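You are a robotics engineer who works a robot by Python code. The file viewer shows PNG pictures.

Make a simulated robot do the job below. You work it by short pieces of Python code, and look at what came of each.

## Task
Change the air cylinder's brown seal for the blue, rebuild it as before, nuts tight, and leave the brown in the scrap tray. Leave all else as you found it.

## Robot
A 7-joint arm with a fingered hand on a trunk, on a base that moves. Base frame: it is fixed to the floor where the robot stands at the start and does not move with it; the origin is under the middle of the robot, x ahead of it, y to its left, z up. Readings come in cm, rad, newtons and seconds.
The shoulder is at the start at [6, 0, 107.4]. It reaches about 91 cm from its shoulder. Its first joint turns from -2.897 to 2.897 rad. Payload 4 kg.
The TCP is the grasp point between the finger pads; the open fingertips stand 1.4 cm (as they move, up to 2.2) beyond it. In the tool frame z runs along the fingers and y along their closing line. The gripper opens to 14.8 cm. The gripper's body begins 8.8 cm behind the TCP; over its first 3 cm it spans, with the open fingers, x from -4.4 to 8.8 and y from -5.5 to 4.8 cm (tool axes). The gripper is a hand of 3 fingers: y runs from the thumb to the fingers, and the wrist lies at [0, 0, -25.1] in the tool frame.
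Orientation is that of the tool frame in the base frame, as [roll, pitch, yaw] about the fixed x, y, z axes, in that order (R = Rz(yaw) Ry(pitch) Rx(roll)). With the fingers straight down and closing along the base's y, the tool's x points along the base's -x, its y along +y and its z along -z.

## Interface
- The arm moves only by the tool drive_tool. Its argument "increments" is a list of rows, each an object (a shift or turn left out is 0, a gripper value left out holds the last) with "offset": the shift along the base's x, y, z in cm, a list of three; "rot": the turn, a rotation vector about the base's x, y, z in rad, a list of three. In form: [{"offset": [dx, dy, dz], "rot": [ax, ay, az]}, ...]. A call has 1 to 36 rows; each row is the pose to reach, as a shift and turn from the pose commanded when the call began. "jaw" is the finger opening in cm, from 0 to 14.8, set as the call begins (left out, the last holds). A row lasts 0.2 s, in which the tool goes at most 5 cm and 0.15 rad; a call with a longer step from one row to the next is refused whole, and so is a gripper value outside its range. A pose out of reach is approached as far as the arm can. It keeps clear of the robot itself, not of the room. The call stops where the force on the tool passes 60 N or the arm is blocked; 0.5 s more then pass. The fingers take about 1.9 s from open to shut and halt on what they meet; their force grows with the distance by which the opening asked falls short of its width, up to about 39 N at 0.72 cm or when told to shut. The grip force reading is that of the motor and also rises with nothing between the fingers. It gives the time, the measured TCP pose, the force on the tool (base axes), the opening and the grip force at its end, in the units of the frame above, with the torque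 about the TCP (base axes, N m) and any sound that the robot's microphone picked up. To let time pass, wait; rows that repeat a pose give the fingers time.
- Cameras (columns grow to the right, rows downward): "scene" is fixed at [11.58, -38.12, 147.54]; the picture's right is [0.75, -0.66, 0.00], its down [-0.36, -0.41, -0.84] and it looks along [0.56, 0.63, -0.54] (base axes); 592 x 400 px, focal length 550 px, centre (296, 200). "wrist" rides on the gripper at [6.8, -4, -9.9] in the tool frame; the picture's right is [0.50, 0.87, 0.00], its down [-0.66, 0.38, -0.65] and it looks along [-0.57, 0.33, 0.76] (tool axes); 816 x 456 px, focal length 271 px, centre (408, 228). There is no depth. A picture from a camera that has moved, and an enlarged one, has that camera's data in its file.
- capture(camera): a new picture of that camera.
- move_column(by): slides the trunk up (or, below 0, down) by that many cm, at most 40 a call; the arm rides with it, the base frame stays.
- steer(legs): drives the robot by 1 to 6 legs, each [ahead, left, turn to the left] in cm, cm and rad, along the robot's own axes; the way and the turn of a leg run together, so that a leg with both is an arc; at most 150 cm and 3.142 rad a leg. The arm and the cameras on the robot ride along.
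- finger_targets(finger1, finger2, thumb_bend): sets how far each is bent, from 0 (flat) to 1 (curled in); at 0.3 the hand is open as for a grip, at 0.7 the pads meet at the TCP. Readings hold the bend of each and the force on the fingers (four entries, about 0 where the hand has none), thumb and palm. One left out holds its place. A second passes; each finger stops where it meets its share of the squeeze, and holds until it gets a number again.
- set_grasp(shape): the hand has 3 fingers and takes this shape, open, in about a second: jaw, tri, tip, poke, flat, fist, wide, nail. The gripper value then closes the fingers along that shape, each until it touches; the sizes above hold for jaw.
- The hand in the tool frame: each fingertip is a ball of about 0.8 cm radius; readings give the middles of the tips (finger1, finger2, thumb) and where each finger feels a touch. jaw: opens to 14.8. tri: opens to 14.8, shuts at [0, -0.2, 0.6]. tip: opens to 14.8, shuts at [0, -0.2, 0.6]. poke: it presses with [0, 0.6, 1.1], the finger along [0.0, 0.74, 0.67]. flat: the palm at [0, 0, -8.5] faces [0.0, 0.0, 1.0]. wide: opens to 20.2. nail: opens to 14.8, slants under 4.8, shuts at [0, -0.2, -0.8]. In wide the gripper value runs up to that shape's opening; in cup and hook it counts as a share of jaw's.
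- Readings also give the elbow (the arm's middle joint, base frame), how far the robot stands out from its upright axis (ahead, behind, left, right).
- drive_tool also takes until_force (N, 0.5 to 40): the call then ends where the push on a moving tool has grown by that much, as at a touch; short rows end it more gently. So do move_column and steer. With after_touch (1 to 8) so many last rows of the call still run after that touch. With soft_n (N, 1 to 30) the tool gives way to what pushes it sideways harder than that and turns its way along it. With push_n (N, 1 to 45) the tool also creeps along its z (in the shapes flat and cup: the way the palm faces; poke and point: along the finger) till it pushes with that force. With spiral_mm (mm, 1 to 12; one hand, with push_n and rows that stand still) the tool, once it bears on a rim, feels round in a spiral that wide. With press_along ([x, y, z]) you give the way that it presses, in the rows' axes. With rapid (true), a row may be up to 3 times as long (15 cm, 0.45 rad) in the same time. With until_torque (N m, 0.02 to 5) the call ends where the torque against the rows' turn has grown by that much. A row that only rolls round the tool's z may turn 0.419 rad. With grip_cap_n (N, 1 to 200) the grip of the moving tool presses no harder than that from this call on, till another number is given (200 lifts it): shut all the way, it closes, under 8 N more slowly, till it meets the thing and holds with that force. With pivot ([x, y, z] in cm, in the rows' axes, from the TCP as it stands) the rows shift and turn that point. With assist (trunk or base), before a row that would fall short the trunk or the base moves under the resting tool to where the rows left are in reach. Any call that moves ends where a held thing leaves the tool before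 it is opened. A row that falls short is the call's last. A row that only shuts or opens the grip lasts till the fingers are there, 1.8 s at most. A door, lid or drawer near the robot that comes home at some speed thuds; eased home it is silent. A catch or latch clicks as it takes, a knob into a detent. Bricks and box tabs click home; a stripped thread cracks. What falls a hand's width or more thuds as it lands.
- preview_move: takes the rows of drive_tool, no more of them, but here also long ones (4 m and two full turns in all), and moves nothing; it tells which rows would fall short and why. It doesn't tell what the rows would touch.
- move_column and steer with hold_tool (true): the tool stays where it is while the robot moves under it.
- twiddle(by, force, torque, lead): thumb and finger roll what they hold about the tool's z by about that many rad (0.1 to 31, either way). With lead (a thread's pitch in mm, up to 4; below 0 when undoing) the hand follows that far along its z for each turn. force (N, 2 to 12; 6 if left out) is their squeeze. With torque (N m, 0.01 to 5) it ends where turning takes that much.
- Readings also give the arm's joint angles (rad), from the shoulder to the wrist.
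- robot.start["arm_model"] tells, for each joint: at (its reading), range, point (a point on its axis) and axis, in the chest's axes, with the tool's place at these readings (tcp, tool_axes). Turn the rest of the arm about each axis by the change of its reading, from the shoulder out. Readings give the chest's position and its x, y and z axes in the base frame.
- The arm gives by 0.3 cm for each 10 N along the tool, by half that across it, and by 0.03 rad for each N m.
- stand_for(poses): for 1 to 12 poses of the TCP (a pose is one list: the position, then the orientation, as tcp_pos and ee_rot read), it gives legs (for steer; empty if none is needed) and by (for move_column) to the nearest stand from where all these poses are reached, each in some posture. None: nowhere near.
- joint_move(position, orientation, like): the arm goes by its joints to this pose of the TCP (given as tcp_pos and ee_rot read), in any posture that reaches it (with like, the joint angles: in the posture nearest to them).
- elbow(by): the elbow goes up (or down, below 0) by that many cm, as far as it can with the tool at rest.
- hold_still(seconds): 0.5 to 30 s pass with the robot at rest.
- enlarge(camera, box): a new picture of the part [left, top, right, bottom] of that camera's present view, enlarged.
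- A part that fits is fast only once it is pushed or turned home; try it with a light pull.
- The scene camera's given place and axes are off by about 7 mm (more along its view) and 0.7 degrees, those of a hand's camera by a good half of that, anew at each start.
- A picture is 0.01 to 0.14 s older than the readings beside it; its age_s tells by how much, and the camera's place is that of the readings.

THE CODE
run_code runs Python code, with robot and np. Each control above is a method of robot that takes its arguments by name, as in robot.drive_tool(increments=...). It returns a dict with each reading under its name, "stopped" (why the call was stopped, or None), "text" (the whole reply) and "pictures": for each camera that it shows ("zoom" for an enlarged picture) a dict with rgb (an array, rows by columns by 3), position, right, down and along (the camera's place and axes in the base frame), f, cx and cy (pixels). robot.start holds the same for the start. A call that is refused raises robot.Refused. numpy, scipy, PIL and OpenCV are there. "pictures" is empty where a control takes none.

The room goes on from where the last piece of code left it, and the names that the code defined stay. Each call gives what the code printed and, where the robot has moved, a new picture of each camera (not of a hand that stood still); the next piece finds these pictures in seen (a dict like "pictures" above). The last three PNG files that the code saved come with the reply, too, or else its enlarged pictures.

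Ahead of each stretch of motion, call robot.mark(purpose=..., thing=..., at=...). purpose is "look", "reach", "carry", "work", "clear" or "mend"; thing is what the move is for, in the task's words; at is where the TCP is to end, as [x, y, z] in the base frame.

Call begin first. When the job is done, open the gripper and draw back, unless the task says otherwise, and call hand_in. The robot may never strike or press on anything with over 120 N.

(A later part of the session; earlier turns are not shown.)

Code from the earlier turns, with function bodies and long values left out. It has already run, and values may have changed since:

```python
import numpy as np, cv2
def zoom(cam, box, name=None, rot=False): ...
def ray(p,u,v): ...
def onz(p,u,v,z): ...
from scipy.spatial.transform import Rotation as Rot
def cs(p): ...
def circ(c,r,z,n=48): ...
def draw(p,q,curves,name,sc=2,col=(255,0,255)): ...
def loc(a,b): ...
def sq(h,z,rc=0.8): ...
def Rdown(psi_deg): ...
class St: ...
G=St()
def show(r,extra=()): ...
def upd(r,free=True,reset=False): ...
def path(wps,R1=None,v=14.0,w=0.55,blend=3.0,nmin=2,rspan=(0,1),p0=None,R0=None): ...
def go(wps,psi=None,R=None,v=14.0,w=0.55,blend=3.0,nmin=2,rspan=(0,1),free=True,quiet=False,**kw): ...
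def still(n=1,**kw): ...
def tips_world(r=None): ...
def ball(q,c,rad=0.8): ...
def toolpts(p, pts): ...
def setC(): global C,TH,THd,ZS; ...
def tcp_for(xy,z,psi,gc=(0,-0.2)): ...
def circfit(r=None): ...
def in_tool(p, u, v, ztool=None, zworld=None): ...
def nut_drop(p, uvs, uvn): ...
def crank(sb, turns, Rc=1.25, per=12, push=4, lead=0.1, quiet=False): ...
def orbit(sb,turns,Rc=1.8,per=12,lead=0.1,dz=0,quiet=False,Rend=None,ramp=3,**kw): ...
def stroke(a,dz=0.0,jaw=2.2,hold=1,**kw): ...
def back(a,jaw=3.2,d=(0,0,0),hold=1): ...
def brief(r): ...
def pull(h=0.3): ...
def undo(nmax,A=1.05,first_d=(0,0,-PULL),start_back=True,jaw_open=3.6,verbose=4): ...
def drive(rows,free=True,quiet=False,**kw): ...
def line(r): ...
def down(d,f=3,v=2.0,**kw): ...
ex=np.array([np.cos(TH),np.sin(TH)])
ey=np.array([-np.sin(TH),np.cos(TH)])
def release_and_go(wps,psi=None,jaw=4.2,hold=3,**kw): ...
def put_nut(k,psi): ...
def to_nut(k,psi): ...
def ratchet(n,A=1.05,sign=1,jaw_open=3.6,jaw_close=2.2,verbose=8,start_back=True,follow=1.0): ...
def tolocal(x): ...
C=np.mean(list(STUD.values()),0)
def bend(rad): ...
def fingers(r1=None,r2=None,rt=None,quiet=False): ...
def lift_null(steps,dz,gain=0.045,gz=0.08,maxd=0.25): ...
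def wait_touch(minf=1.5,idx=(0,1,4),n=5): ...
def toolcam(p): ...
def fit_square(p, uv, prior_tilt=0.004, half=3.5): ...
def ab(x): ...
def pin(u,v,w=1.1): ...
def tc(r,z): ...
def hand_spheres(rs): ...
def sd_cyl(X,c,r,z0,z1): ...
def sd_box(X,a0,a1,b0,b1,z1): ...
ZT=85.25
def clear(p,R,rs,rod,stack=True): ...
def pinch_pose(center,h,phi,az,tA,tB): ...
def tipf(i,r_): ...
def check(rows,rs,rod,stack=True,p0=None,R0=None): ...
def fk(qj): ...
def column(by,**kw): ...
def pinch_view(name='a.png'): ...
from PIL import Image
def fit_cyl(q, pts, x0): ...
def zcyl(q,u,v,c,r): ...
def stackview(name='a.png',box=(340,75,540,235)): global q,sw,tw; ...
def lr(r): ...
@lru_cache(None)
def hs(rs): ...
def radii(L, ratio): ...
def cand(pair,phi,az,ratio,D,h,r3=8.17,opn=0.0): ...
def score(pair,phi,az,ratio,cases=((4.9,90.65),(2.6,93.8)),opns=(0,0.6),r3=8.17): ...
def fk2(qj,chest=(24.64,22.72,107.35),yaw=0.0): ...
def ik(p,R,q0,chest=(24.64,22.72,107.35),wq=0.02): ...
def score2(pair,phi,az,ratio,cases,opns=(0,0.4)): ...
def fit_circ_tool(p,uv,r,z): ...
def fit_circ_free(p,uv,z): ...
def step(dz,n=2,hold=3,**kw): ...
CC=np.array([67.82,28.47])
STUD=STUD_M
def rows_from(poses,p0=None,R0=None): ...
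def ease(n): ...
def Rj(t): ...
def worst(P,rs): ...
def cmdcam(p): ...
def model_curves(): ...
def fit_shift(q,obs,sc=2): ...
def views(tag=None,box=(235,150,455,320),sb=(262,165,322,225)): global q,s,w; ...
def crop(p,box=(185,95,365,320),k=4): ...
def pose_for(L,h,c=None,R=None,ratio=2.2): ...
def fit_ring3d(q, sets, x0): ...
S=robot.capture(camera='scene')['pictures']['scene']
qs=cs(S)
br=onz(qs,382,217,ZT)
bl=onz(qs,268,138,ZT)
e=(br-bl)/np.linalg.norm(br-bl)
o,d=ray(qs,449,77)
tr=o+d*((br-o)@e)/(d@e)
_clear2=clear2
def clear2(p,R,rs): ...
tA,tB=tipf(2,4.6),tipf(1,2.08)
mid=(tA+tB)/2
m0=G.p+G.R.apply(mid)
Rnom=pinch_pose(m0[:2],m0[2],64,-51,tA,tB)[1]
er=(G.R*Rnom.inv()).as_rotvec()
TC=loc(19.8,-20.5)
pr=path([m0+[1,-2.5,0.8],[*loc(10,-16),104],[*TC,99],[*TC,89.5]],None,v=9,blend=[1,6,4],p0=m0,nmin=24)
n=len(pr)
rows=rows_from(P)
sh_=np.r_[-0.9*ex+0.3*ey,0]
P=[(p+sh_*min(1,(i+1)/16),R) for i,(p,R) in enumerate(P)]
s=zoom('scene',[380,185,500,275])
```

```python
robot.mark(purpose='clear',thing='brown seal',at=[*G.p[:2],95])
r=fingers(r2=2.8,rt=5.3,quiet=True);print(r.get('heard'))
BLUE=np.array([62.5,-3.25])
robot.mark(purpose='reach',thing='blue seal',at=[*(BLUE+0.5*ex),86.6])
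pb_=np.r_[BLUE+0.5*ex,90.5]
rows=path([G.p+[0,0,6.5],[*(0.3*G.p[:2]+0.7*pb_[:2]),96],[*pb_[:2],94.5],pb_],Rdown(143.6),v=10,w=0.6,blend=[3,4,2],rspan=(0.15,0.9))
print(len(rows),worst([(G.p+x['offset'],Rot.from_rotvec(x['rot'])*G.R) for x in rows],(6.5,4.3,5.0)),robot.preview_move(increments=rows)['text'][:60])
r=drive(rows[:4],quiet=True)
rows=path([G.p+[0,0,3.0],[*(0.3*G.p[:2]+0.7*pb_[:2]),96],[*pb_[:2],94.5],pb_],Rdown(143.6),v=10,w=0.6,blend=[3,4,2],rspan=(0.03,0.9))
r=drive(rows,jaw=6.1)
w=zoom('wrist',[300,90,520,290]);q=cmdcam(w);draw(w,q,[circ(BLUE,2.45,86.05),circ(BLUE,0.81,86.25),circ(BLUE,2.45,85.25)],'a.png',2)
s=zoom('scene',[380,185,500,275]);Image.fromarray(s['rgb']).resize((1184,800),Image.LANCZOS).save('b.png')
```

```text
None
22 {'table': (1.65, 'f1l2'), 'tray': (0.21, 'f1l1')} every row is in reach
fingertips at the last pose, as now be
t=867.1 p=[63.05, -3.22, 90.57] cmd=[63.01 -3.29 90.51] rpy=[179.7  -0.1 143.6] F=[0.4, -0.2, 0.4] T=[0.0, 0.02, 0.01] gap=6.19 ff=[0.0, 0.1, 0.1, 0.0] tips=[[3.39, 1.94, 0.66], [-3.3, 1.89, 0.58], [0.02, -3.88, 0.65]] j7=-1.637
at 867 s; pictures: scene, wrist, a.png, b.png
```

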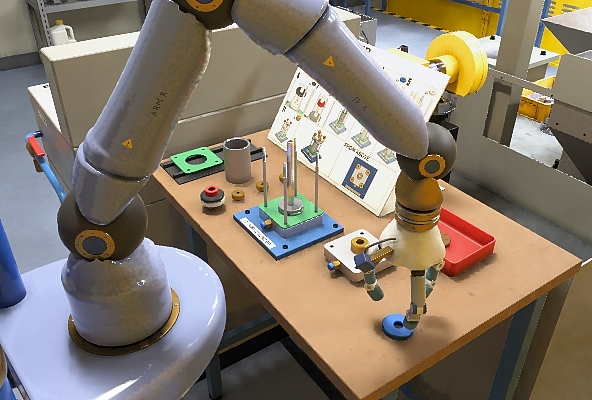

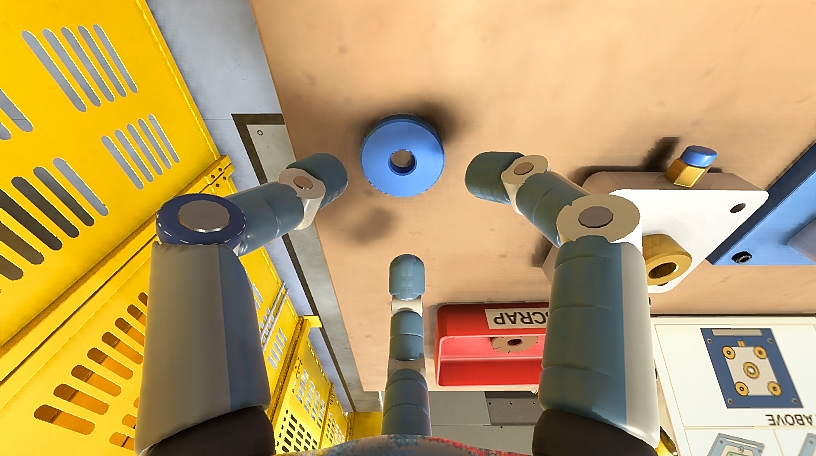

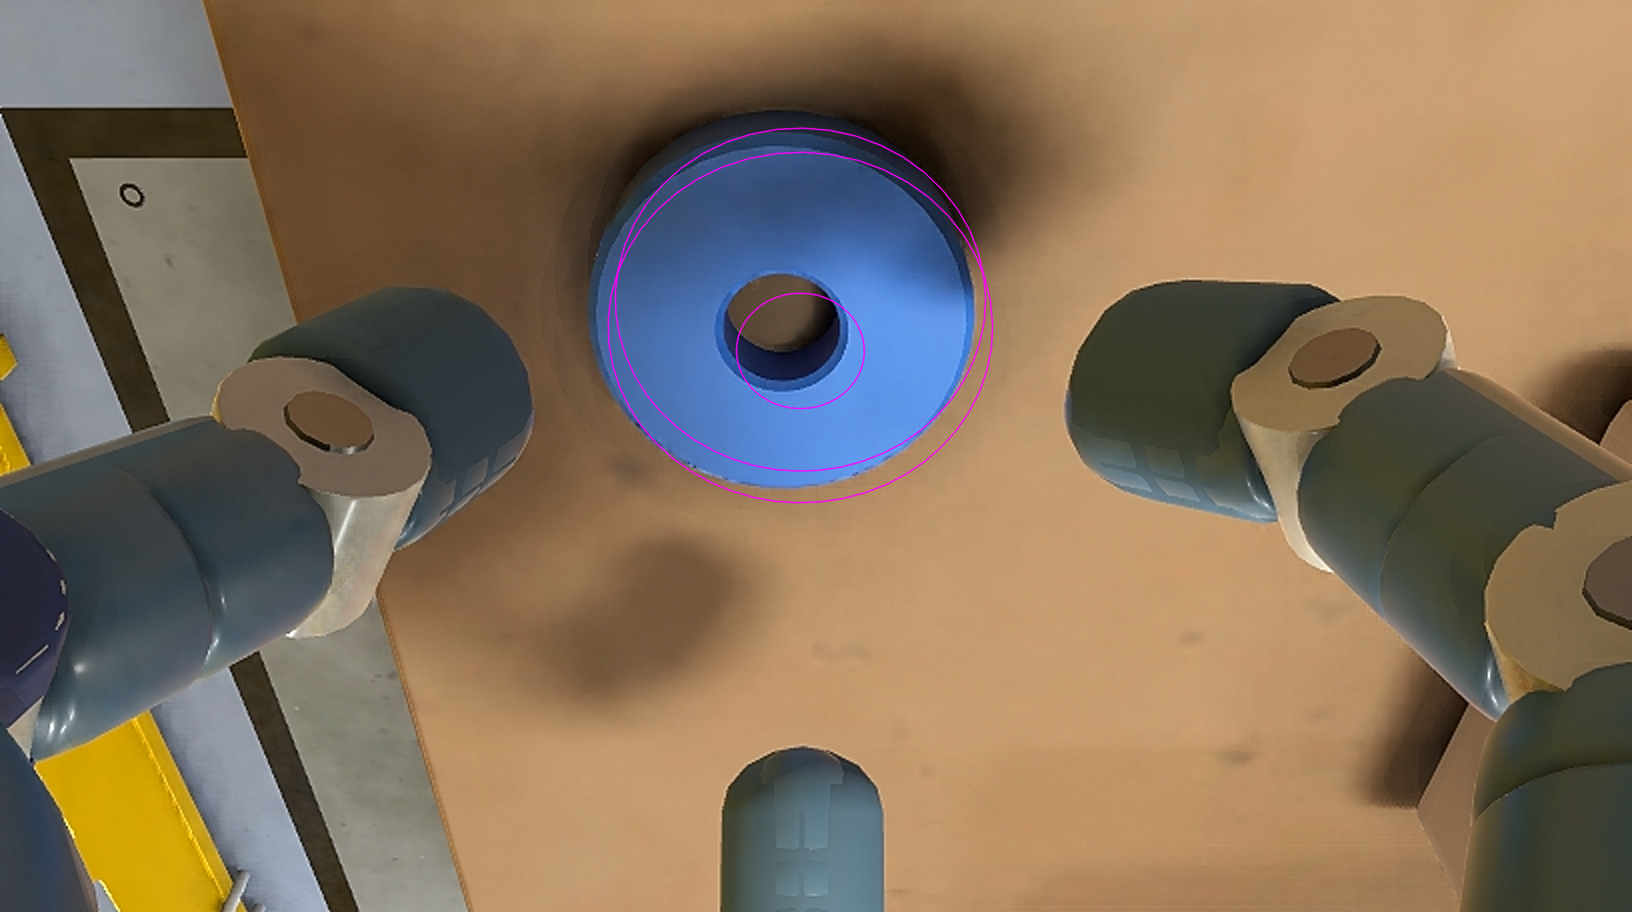

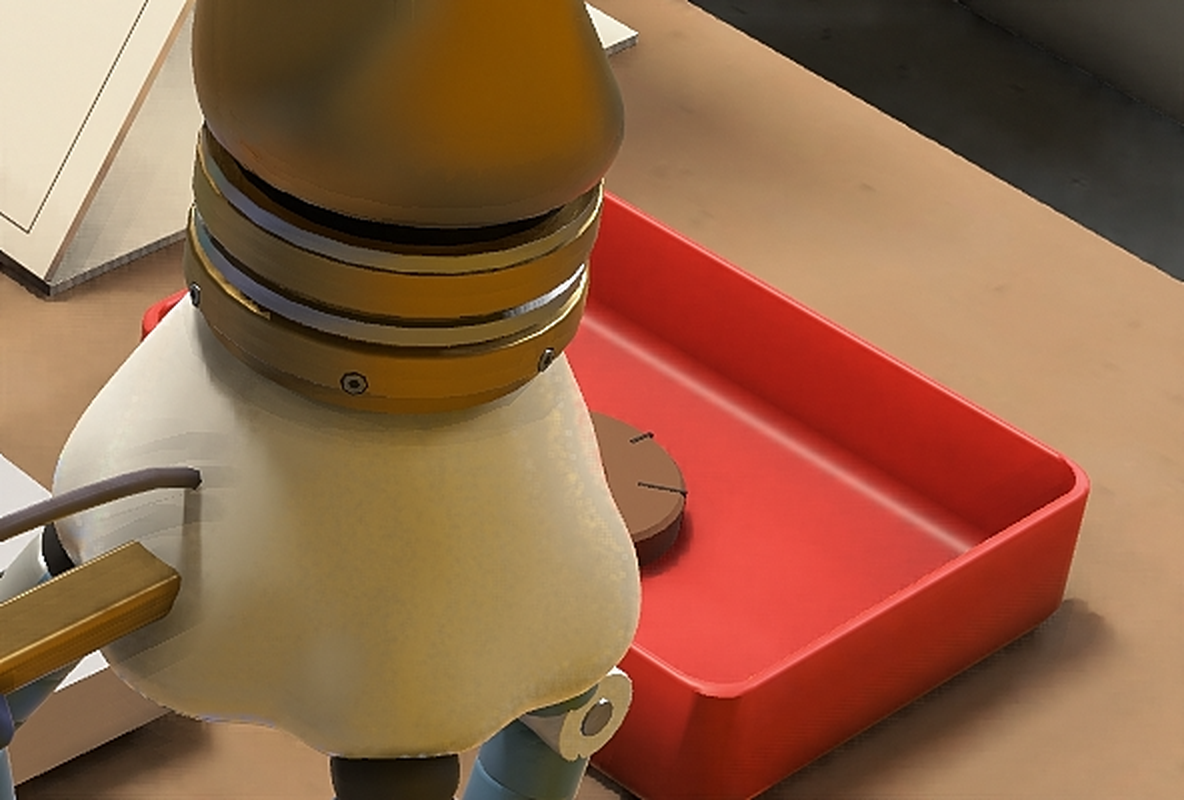

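```python
b_=onz(q,782/2,331/2,86.25);print(b_);BLUE=b_[:2]
tg=BLUE+0.55*ex
r=go([[*tg,88.6],[*tg,87.3]],v=5,blend=0.5,quiet=True)
r=down(1.1,2.5,v=1.0,free=False,grip_cap_n=10)
r=still(2,free=False)
r=fingers(3.05,2.3,3.05)
print(wait_touch(1.5),line(G.last))
w=zoom('wrist',[300,110,520,290]);Image.fromarray(w['rgb']).resize((1632,912),Image.LANCZOS).save('a.png')
s=zoom('scene',[365,295,435,345]);Image.fromarray(s['rgb']).resize((1184,800),Image.LANCZOS).save('b.png')
```

```text
[62.18 -3.44 86.25]
t=870.1 p=[62.55, -3.38, 86.6] cmd=[62.7  -3.48 86.6 ] rpy=[179.7  -0.1 143.6] F=[0.1, 0.1, 2.0] T=[0.02, -0.09, 0.0] gap=6.17 ff=[0.0, 1.2, 0.0, 0.0] tips=[[3.39, 1.94, 0.66], [-3.3, 1.89, 0.58], [0.02, -3.88, 0.65]] j7=-1.656 touch=[None, [-3.36, 1.69, 1.5], None] STOP:stopped in row 6: the force on the tool changed by as much as was asked; the commanded pos
t=870.6 p=[62.55, -3.38, 86.61] cmd=[62.7  -3.48 86.6 ] rpy=[179.7  -0.1 143.6] F=[-0.6, -0.2, 0.3] T=[0.03, -0.01, 0.0] gap=6.17 ff=[0.0, 0.9, 0.1, 0.0] tips=[[3.32, 1.87, 0.59], [-3.3, 1.89, 0.58], [0.02, -3.88, 0.65]] j7=-1.656 mean force=[-0.46, -0.26, 0.6] touch=[None, [-3.42, 1.7, 1.43], None]
t=871.9 p=[62.67, -3.4, 86.56] cmd=[62.7  -3.48 86.6 ] rpy=[179.7   0.  143.6] F=[0.3, -0.2, 2.7] T=[-0.01, -0.11, 0.01] gap=4.04 ff=[0.8, 2.3, 0.7, 0.1] tips=[[2.8, 1.6, 0.59], [-3.08, 1.77, 0.72], [0.0, -3.16, 0.63]] j7=-1.656 mean force=[0.65, -0.27, 1.85] touch=[[2.28, 1.14, 0.79], [-3.19, 1.52, 1.58], [-0.03, -2.6, 0.6]] 1.8 [0.57, 0.55, 0.57]
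t=873.0 p=[62.66, -3.4, 86.57] cmd=[62.66 -3.4  86.57] rpy=[179.7  -0.1 143.6] F=[0.6, -0.3, 1.4] T=[-0.01, -0.05, 0.0] gap=4.05 ff=[0.0, 1.2, 0.0, 0.0] tips=[[2.65, 1.58, 0.59], [-3.08, 1.77, 0.72], [0.0, -3.16, 0.63]] j7=-1.656 mean force=[0.67, 0.22, 2.73] touch=[None, [-3.23, 1.57, 1.62], None] STOP:stopped in row 2: the held thing left the tool; the commanded pose is now the measured one
t=873.4 p=[62.67, -3.4, 86.58] cmd=[62.66 -3.4  86.57] rpy=[179.7  -0.1 143.6] F=[0.5, 0.1, 1.3] T=[-0.02, -0.03, 0.01] gap=4.05 ff=[0.0, 1.1, 0.1, 0.0] tips=[[2.65, 1.58, 0.59], [-3.08, 1.77, 0.72], [0.0, -3.16, 0.63]] j7=-1.656 mean force=[0.2, 0.39, 0.82] touch=[None, [-3.18, 1.6, 1.66], None]
t=873.9 p=[62.67, -3.4, 86.58] cmd=[62.66 -3.4  86.57] rpy=[179.7  -0.1 143.6] F=[0.7, -0.2, 1.0] T=[-0.02, -0.02, 0.01] gap=4.05 ff=[0.0, 1.1, 0.0, 0.0] tips=[[2.65, 1.58, 0.59], [-3.08, 1.77, 0.72], [0.0, -3.16, 0.63]] j7=-1.655 mean force=[0.45, 0.35, 0.94] touch=[None, [-3.15, 1.69, 1.66], None]
t=874.4 p=[62.67, -3.4, 86.58] cmd=[62.66 -3.4  86.57] rpy=[179.7  -0.1 143.6] F=[0.3, 0.1, 0.8] T=[-0.03, -0.05, 0.0] gap=4.05 ff=[0.1, 1.2, 0.0, 0.0] tips=[[2.65, 1.58, 0.59], [-3.08, 1.77, 0.72], [0.0, -3.16, 0.63]] j7=-1.655 mean force=[0.14, -0.01, 1.09] touch=[None, [-3.21, 1.65, 1.55], None]
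t=874.9 p=[62.67, -3.4, 86.58] cmd=[62.66 -3.4  86.57] rpy=[179.7  -0.1 143.6] F=[0.5, 0.4, 0.8] T=[0.02, -0.06, 0.04] gap=4.05 ff=[0.0, 1.1, 0.1, 0.1] tips=[[2.65, 1.58, 0.59], [-3.08, 1.77, 0.72], [0.0, -3.16, 0.63]] j7=-1.655 mean force=[-0.03, -0.14, 1.09] touch=[None, [-3.28, 1.57, 1.65], None]
False t=874.9 p=[62.67, -3.4, 86.58] cmd=[62.66 -3.4  86.57] rpy=[179.7  -0.1 143.6] F=[0.5, 0.4, 0.8] T=[0.02, -0.06, 0.04] gap=4.05 ff=[0.0, 1.1, 0.1, 0.1] tips=[[2.65, 1.58, 0.59], [-3.08, 1.77, 0.72], [0.0, -3.16, 0.63]] j7=-1.655 mean force=[-0.03, -0.14, 1.09] touch=[None, [-3.28, 1.57, 1.65], None]
at 875 s; pictures: scene, wrist, a.png, b.png
```

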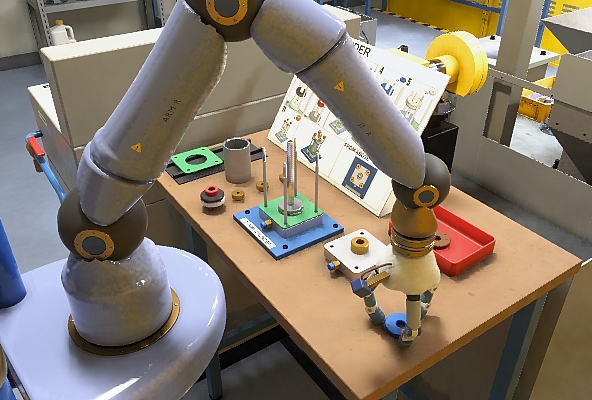

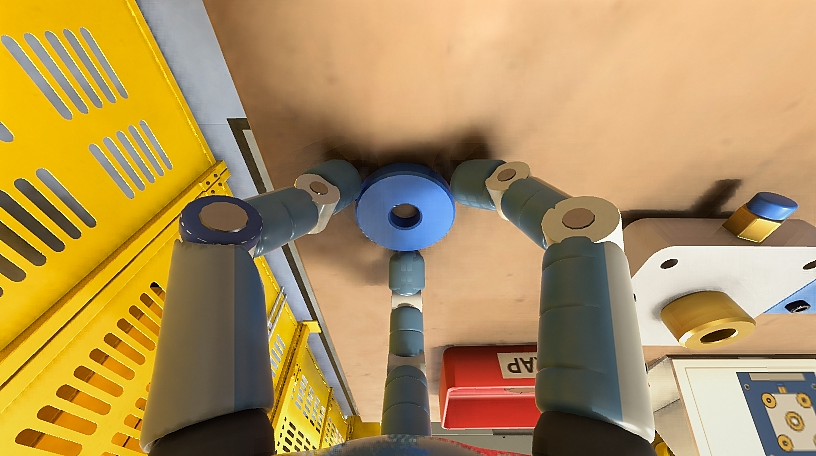

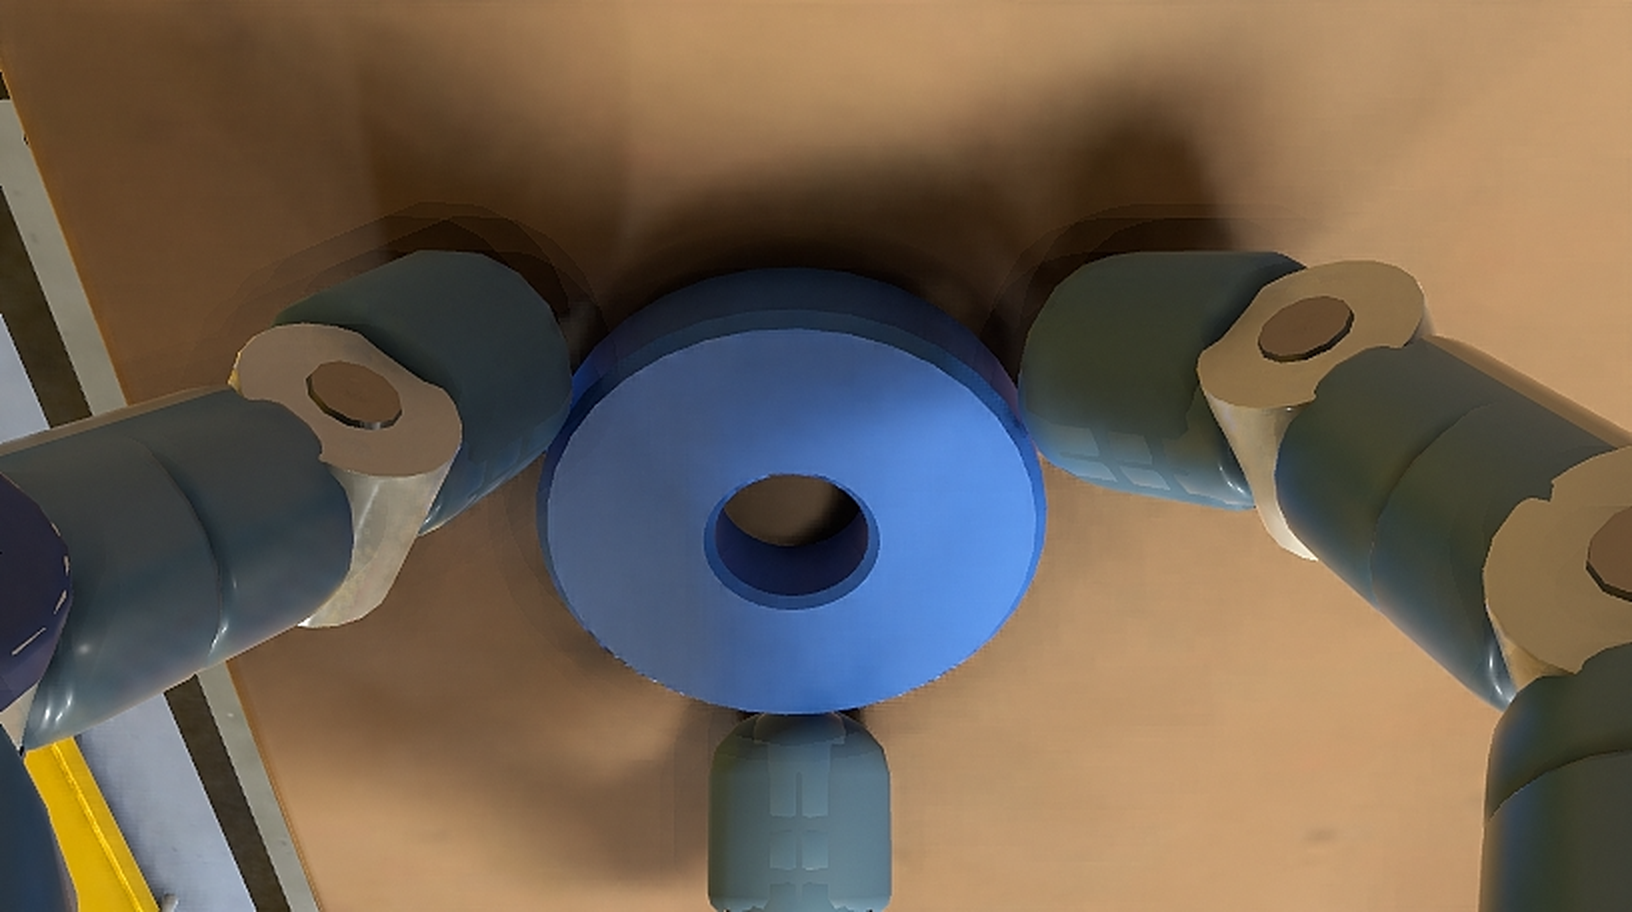

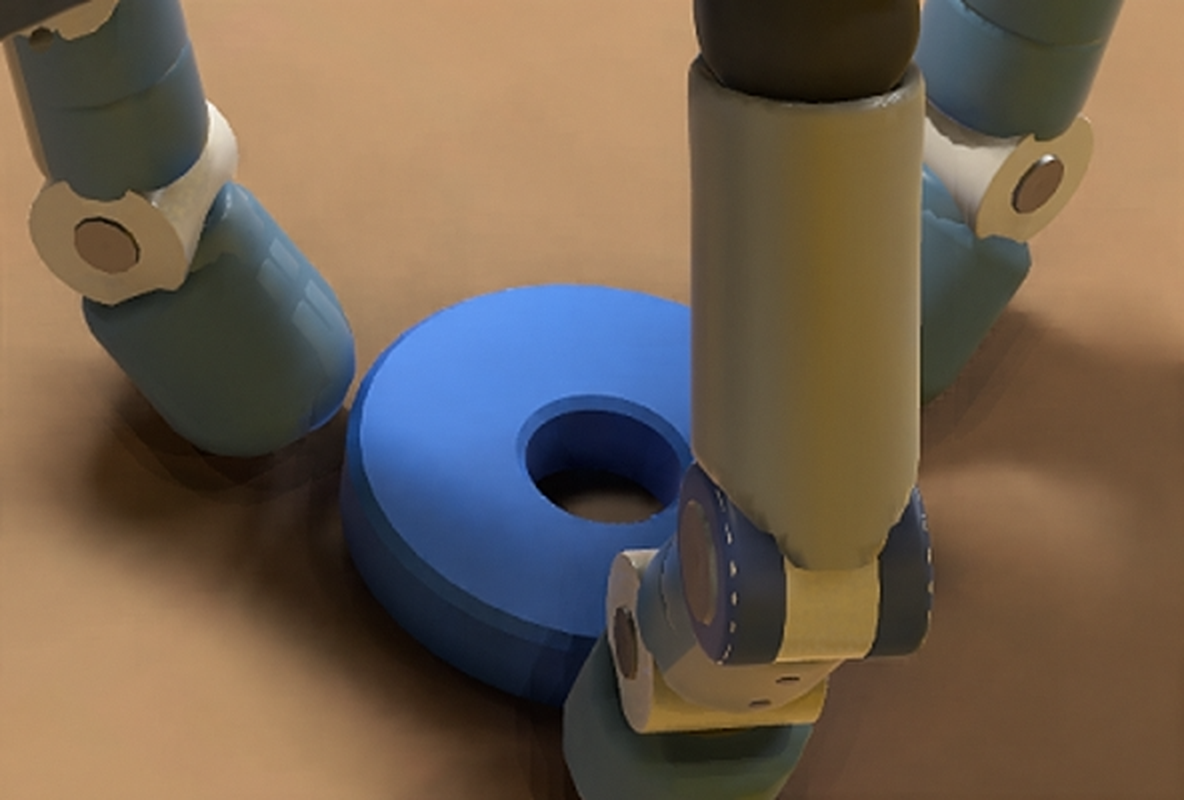

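```python
r=go([G.p+[0,0,0.13]],v=1,free=False)
r=fingers(r2=2.3)
r=still(2,free=False)
w=zoom('wrist',[300,110,520,290]);Image.fromarray(w['rgb']).resize((1632,912),Image.LANCZOS).save('a.png')
```

```text
t=875.4 p=[62.61, -3.42, 86.67] cmd=[62.66 -3.4  86.7 ] rpy=[179.7  -0.1 143.6] F=[0.0, 0.0, 0.5] T=[-0.01, 0.01, -0.01] gap=4.05 ff=[0.0, 0.0, 0.0, 0.1] tips=[[2.65, 1.58, 0.59], [-2.99, 1.72, 0.77], [0.0, -3.16, 0.63]] j7=-1.655
t=876.7 p=[62.62, -3.42, 86.68] cmd=[62.66 -3.4  86.7 ] rpy=[179.8  -0.1 143.6] F=[-1.4, 0.1, 0.4] T=[0.0, 0.03, -0.01] gap=4.23 ff=[0.5, 2.9, 2.8, 0.1] tips=[[2.87, 1.56, 0.57], [-2.07, 1.26, 0.56], [-0.02, -3.29, 0.55]] j7=-1.653 mean force=[-0.04, 0.23, 0.0] touch=[[2.21, 1.29, 0.81], [-1.48, 0.98, 0.71], [0.01, -2.67, 0.81]] 2.9 [0.56, 0.61, 0.57]
t=877.2 p=[62.62, -3.43, 86.7] cmd=[62.66 -3.4  86.7 ] rpy=[179.7  -0.1 143.6] F=[0.1, 0.2, 0.7] T=[0.02, 0.01, -0.02] gap=4.13 ff=[1.1, 2.5, 2.6, 0.0] tips=[[2.96, 1.66, 0.71], [-2.15, 1.24, 0.63], [0.01, -3.26, 0.47]] j7=-1.655 mean force=[0.12, 0.17, 1.04] touch=[[2.29, 1.39, 0.81], [-1.65, 0.9, 0.87], [-0.03, -2.59, 0.81]]
at 877 s; pictures: scene, wrist, a.png
```

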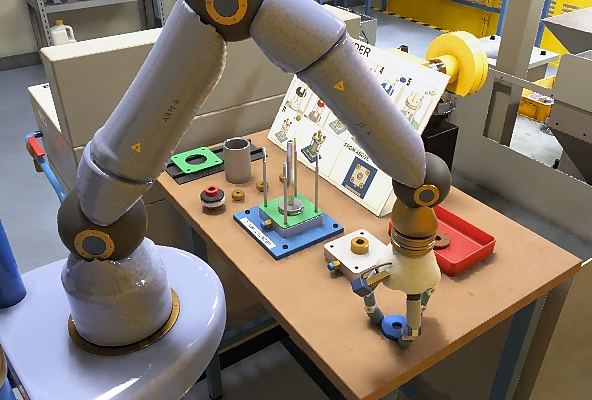

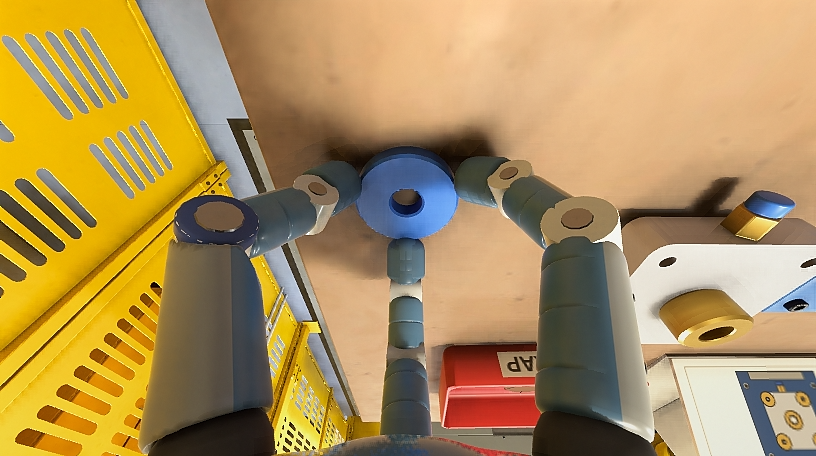

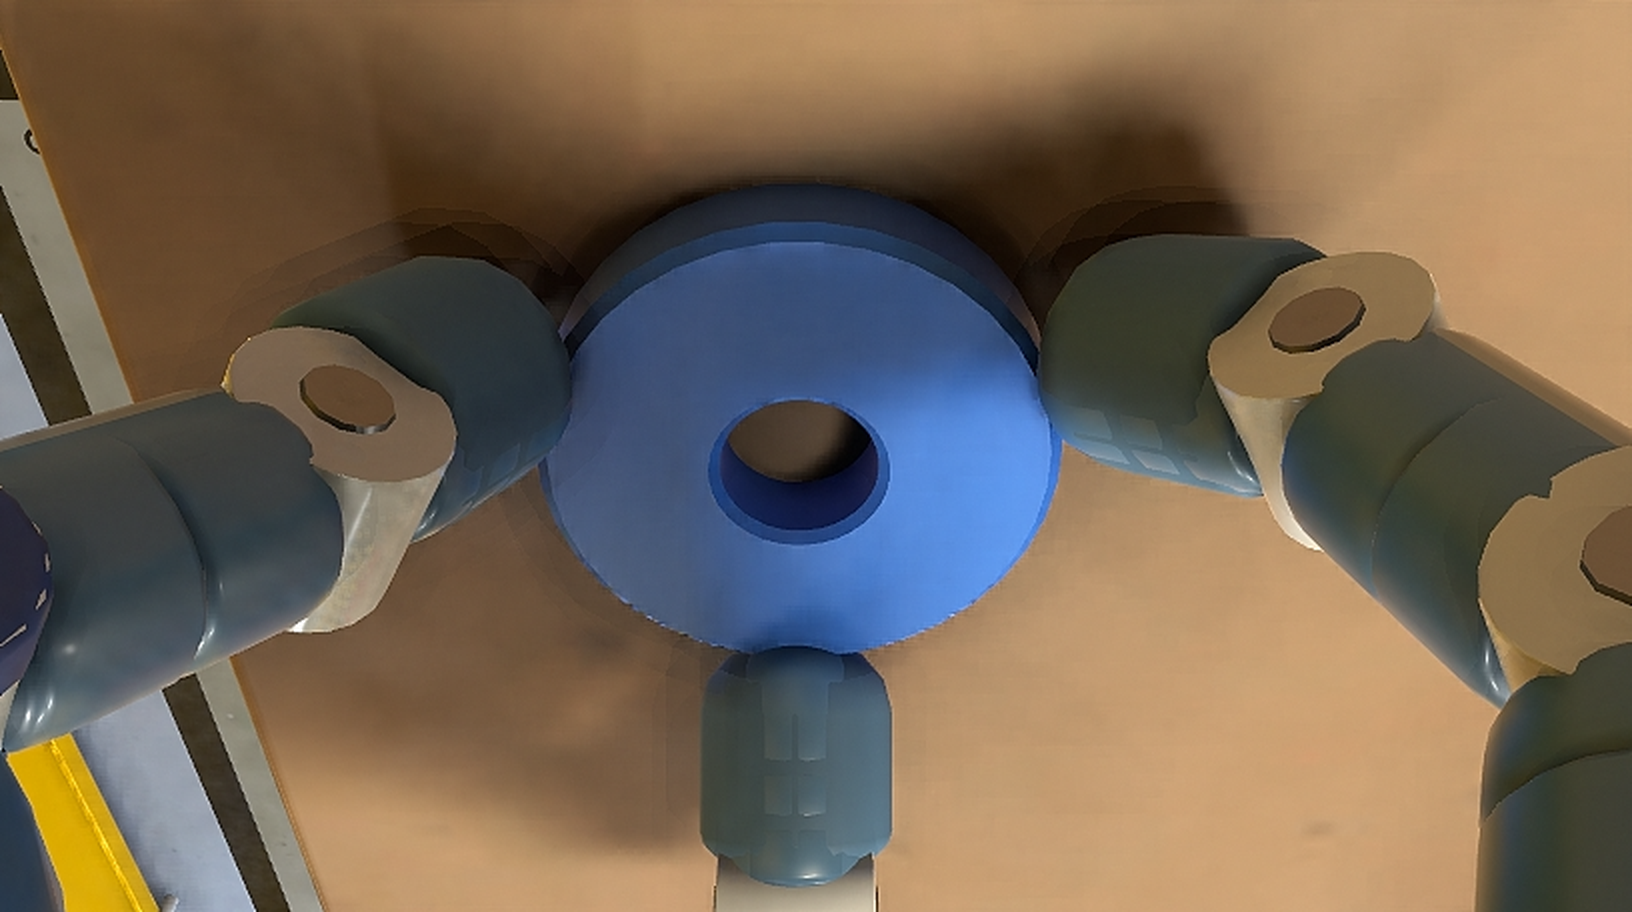

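```python
r=drive([dict(offset=[0,0,-0.18]),dict(offset=[0,0,-0.36]),dict(offset=[0,0,-0.36]),dict(offset=[0,0,-0.36])],free=False)
robot.mark(purpose='carry',thing='blue seal',at=[*(CC+0.55*ex),95.6])
r=drive([dict(offset=[0,0,x]) for x in (0.25,0.6,1.0,1.4,1.5,1.5,1.5)],free=False)
w=zoom('wrist',[300,110,520,290]);Image.fromarray(w['rgb']).resize((1632,912),Image.LANCZOS).save('a.png')
s=zoom('scene',[365,290,435,340]);Image.fromarray(s['rgb']).resize((1184,800),Image.LANCZOS).save('b.png')
```

```text
t=878.5 p=[62.73, -3.36, 86.59] cmd=[62.66 -3.4  86.34] rpy=[-180.    -0.1  143.6] F=[-0.8, -0.3, 3.5] T=[-0.1, 0.05, -0.02] gap=4.2 ff=[1.3, 0.6, 4.6, 0.1] tips=[[2.94, 1.67, 0.65], [-2.16, 1.49, 0.71], [0.03, -3.13, 0.71]] j7=-1.648 mean force=[-0.83, -0.58, 4.91] touch=[[2.29, 1.4, 0.76], [-1.91, 1.04, 0.94], [0.04, -3.21, 1.25]]
t=880.0 p=[62.82, -3.51, 87.88] cmd=[62.66 -3.4  87.84] rpy=[179.7  -0.1 143.6] F=[-0.4, 0.3, 0.0] T=[0.01, 0.0, 0.0] gap=4.13 ff=[2.1, 2.4, 2.8, 0.1] tips=[[2.76, 1.56, 0.68], [-2.12, 1.15, 0.6], [-0.02, -3.25, 0.67]] j7=-1.651 mean force=[-0.25, 0.02, -0.35] touch=[[2.46, 1.17, 0.81], [-1.47, 0.78, 0.7], [-0.04, -2.79, 0.77]]
at 880 s; pictures: scene, wrist, a.png, b.png
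```

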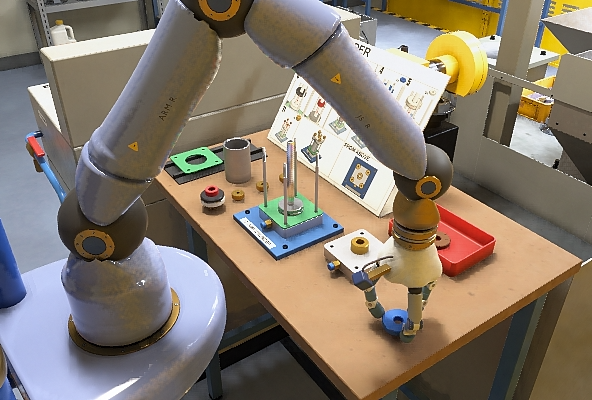

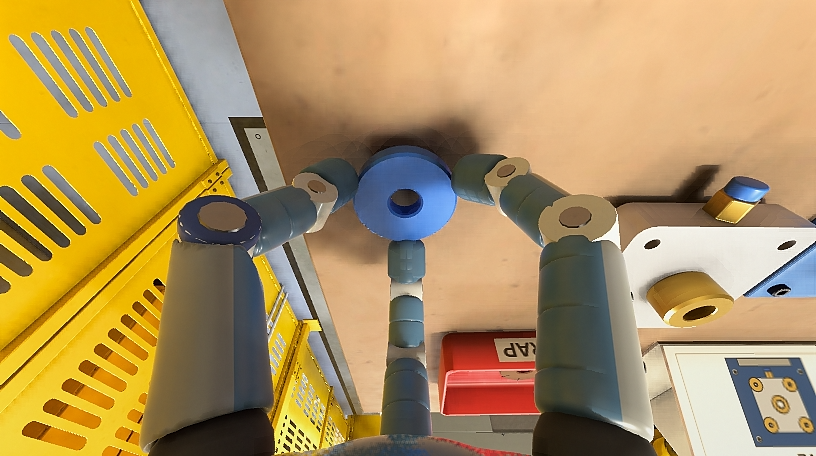

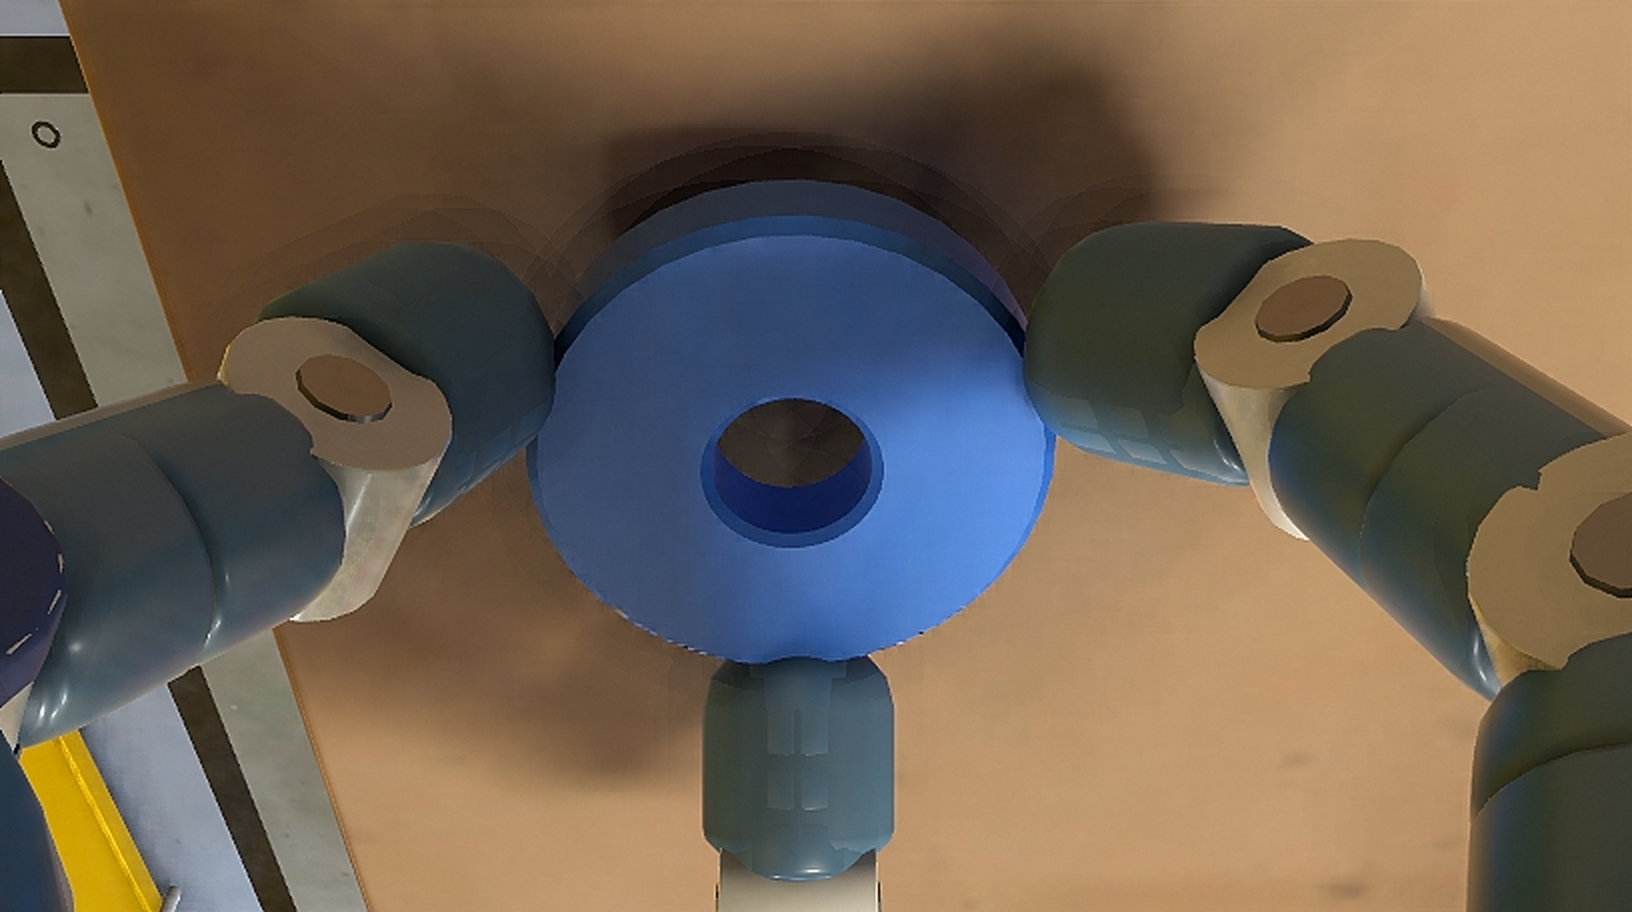

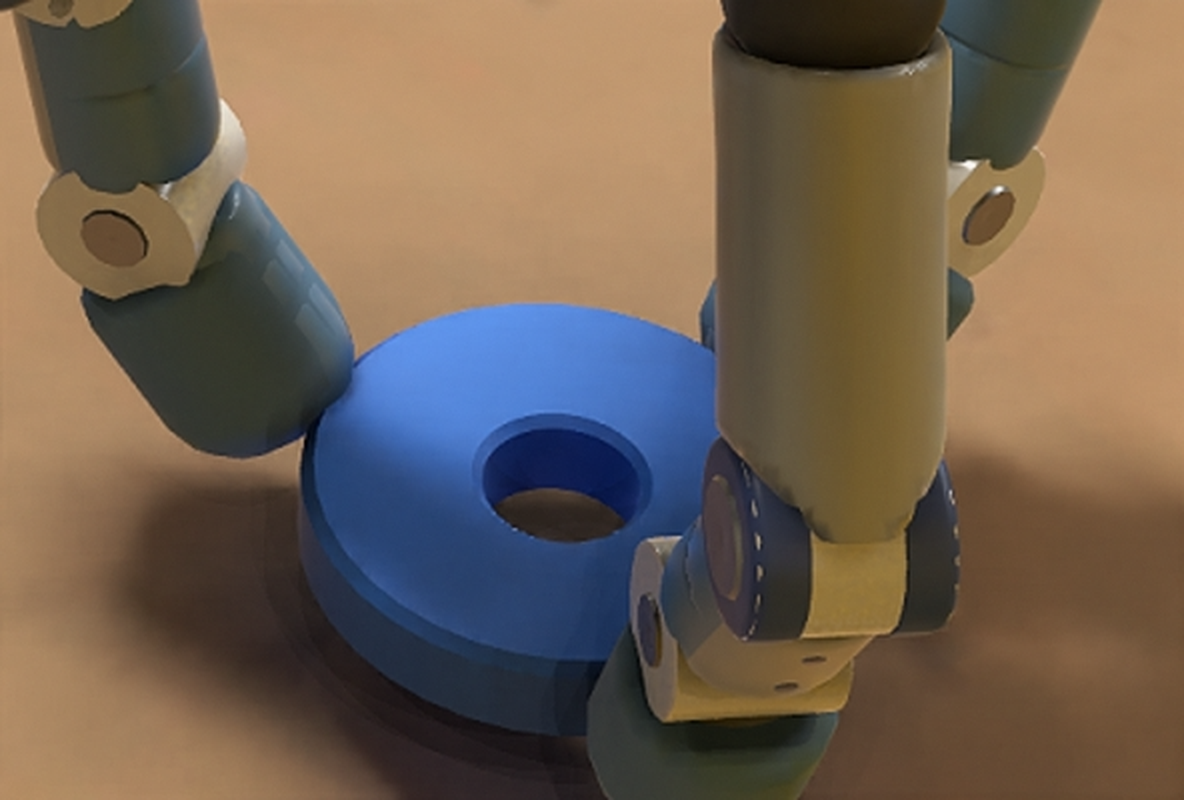

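```python
w0=w
r=robot.hold_still(seconds=2.0);G.last=r;print(line(r))
w=zoom('wrist',[300,110,520,290])
def shift(a,b,box):
    A=cv2.cvtColor(a['rgb'],cv2.COLOR_RGB2GRAY).astype(np.float32);B=cv2.cvtColor(b['rgb'],cv2.COLOR_RGB2GRAY).astype(np.float32)
    x0,y0,x1,y1=box;m=cv2.matchTemplate(B[y0-12:y1+12,x0-12:x1+12],A[y0:y1,x0:x1],cv2.TM_CCOEFF_NORMED);j=np.unravel_index(m.argmax(),m.shape)
    sub=lambda u,v,w_:0.5*(u-w_)/(u-2*v+w_)
    return round(j[1]-12+sub(*m[j[0],j[1]-1:j[1]+2]),2),round(j[0]-12+sub(*m[j[0]-1:j[0]+2,j[1]]),2),round(float(m.max()),3)
print(shift(w0,w,(340,185,455,285)),shift(w0,w,(350,80,450,130)))
pts=np.array([(527,470),(1055,460),(793,216),(650,638),(925,635),(620,283),(960,275)])/2
print([fit_circ_free(w,pts,z) for z in (0.5,0.7,0.9)])
```

```text
t=882.0 p=[62.81, -3.5, 87.88] cmd=[62.66 -3.4  87.84] rpy=[179.7  -0.1 143.6] F=[0.2, -0.8, 0.0] T=[0.0, 0.0, 0.01] gap=4.13 ff=[2.1, 2.4, 2.7, 0.0] tips=[[2.76, 1.56, 0.68], [-2.12, 1.15, 0.6], [-0.02, -3.25, 0.67]] j7=-1.651 mean force=[-0.06, 0.03, -0.16] touch=[[2.33, 1.14, 0.8], [-1.45, 0.84, 0.68], [-0.03, -2.66, 0.77]]
(np.float64(0.0), np.float64(0.0), 0.999) (np.float64(-0.01), np.float64(-0.0), 0.998)
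[(array([ 0.52, -0.39,  2.47]), array([-0.03, -0.03,  0.08,  0.06, -0.02, -0.06,  0.01])), (array([ 0.39, -0.32,  2.52]), array([-0.03, -0.03,  0.08,  0.06, -0.02, -0.06,  0.01])), (array([ 0.27, -0.25,  2.56]), array([-0.03, -0.03,  0.08,  0.06, -0.02, -0.06,  0.01]))]
at 882 s; pictures: scene, wrist, 802_zoom.png
```

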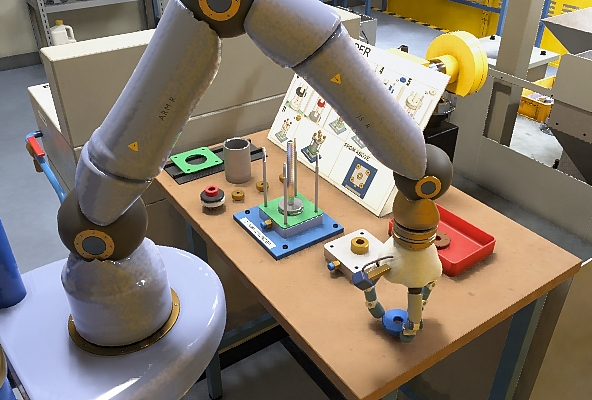

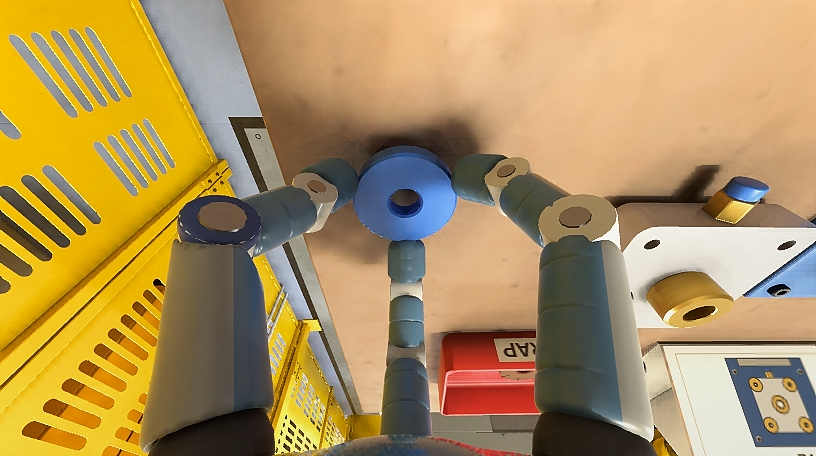

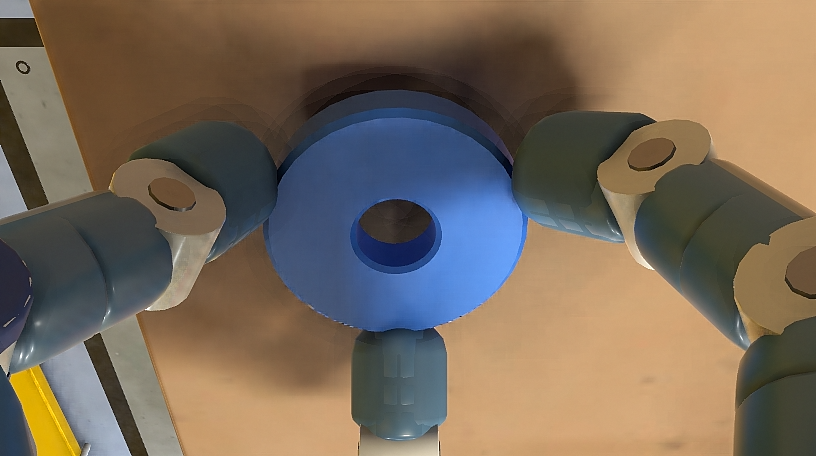

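```python
RB=np.array([0.38,-0.28,0]);Rt=Rdown(143.6)
tg=CC-Rt.apply(RB)[:2];print(tg)
r=go([G.p+[0,0,9],[66.5,14,107.5],[*tg,107.5],[*tg,106.2]],R=Rt,v=13,blend=[6,6,1])
r=still(2)
w=zoom('wrist',[290,90,530,300]);q=cmdcam(w);draw(w,q,[circ(STUD[k],0.22,101.72) for k in STUD]+[circ(CC,0.48,103.5)],'a.png',2)
s=zoom('scene',[255,105,330,175]);Image.fromarray(s['rgb']).resize((1184,800),Image.LANCZOS).save('b.png')
```

```text
[68.29 28.47]
t=885.8 p=[68.32, 28.61, 106.25] cmd=[ 68.31  28.54 106.22] rpy=[179.8  -0.1 143.6] F=[0.2, 0.1, -0.2] T=[-0.03, 0.03, 0.01] gap=4.11 ff=[2.0, 2.2, 2.7, 0.0] tips=[[2.76, 1.56, 0.68], [-2.12, 1.15, 0.6], [-0.02, -3.25, 0.67]] j7=-0.756 touch=[[2.4, 1.24, 0.98], [-1.55, 0.93, 0.72], [-0.03, -2.61, 0.72]]
t=886.3 p=[68.34, 28.6, 106.25] cmd=[ 68.32  28.56 106.23] rpy=[179.8  -0.1 143.6] F=[0.2, -0.6, -0.8] T=[-0.01, -0.01, 0.01] gap=4.11 ff=[2.0, 2.3, 2.8, 0.0] tips=[[2.76, 1.56, 0.68], [-2.12, 1.15, 0.6], [-0.02, -3.25, 0.67]] j7=-0.757 mean force=[-0.27, -0.15, -0.17] touch=[[2.42, 1.22, 0.88], [-1.52, 0.89, 0.61], [0.02, -2.62, 0.67]]
at 886 s; pictures: scene, wrist, a.png, b.png
```

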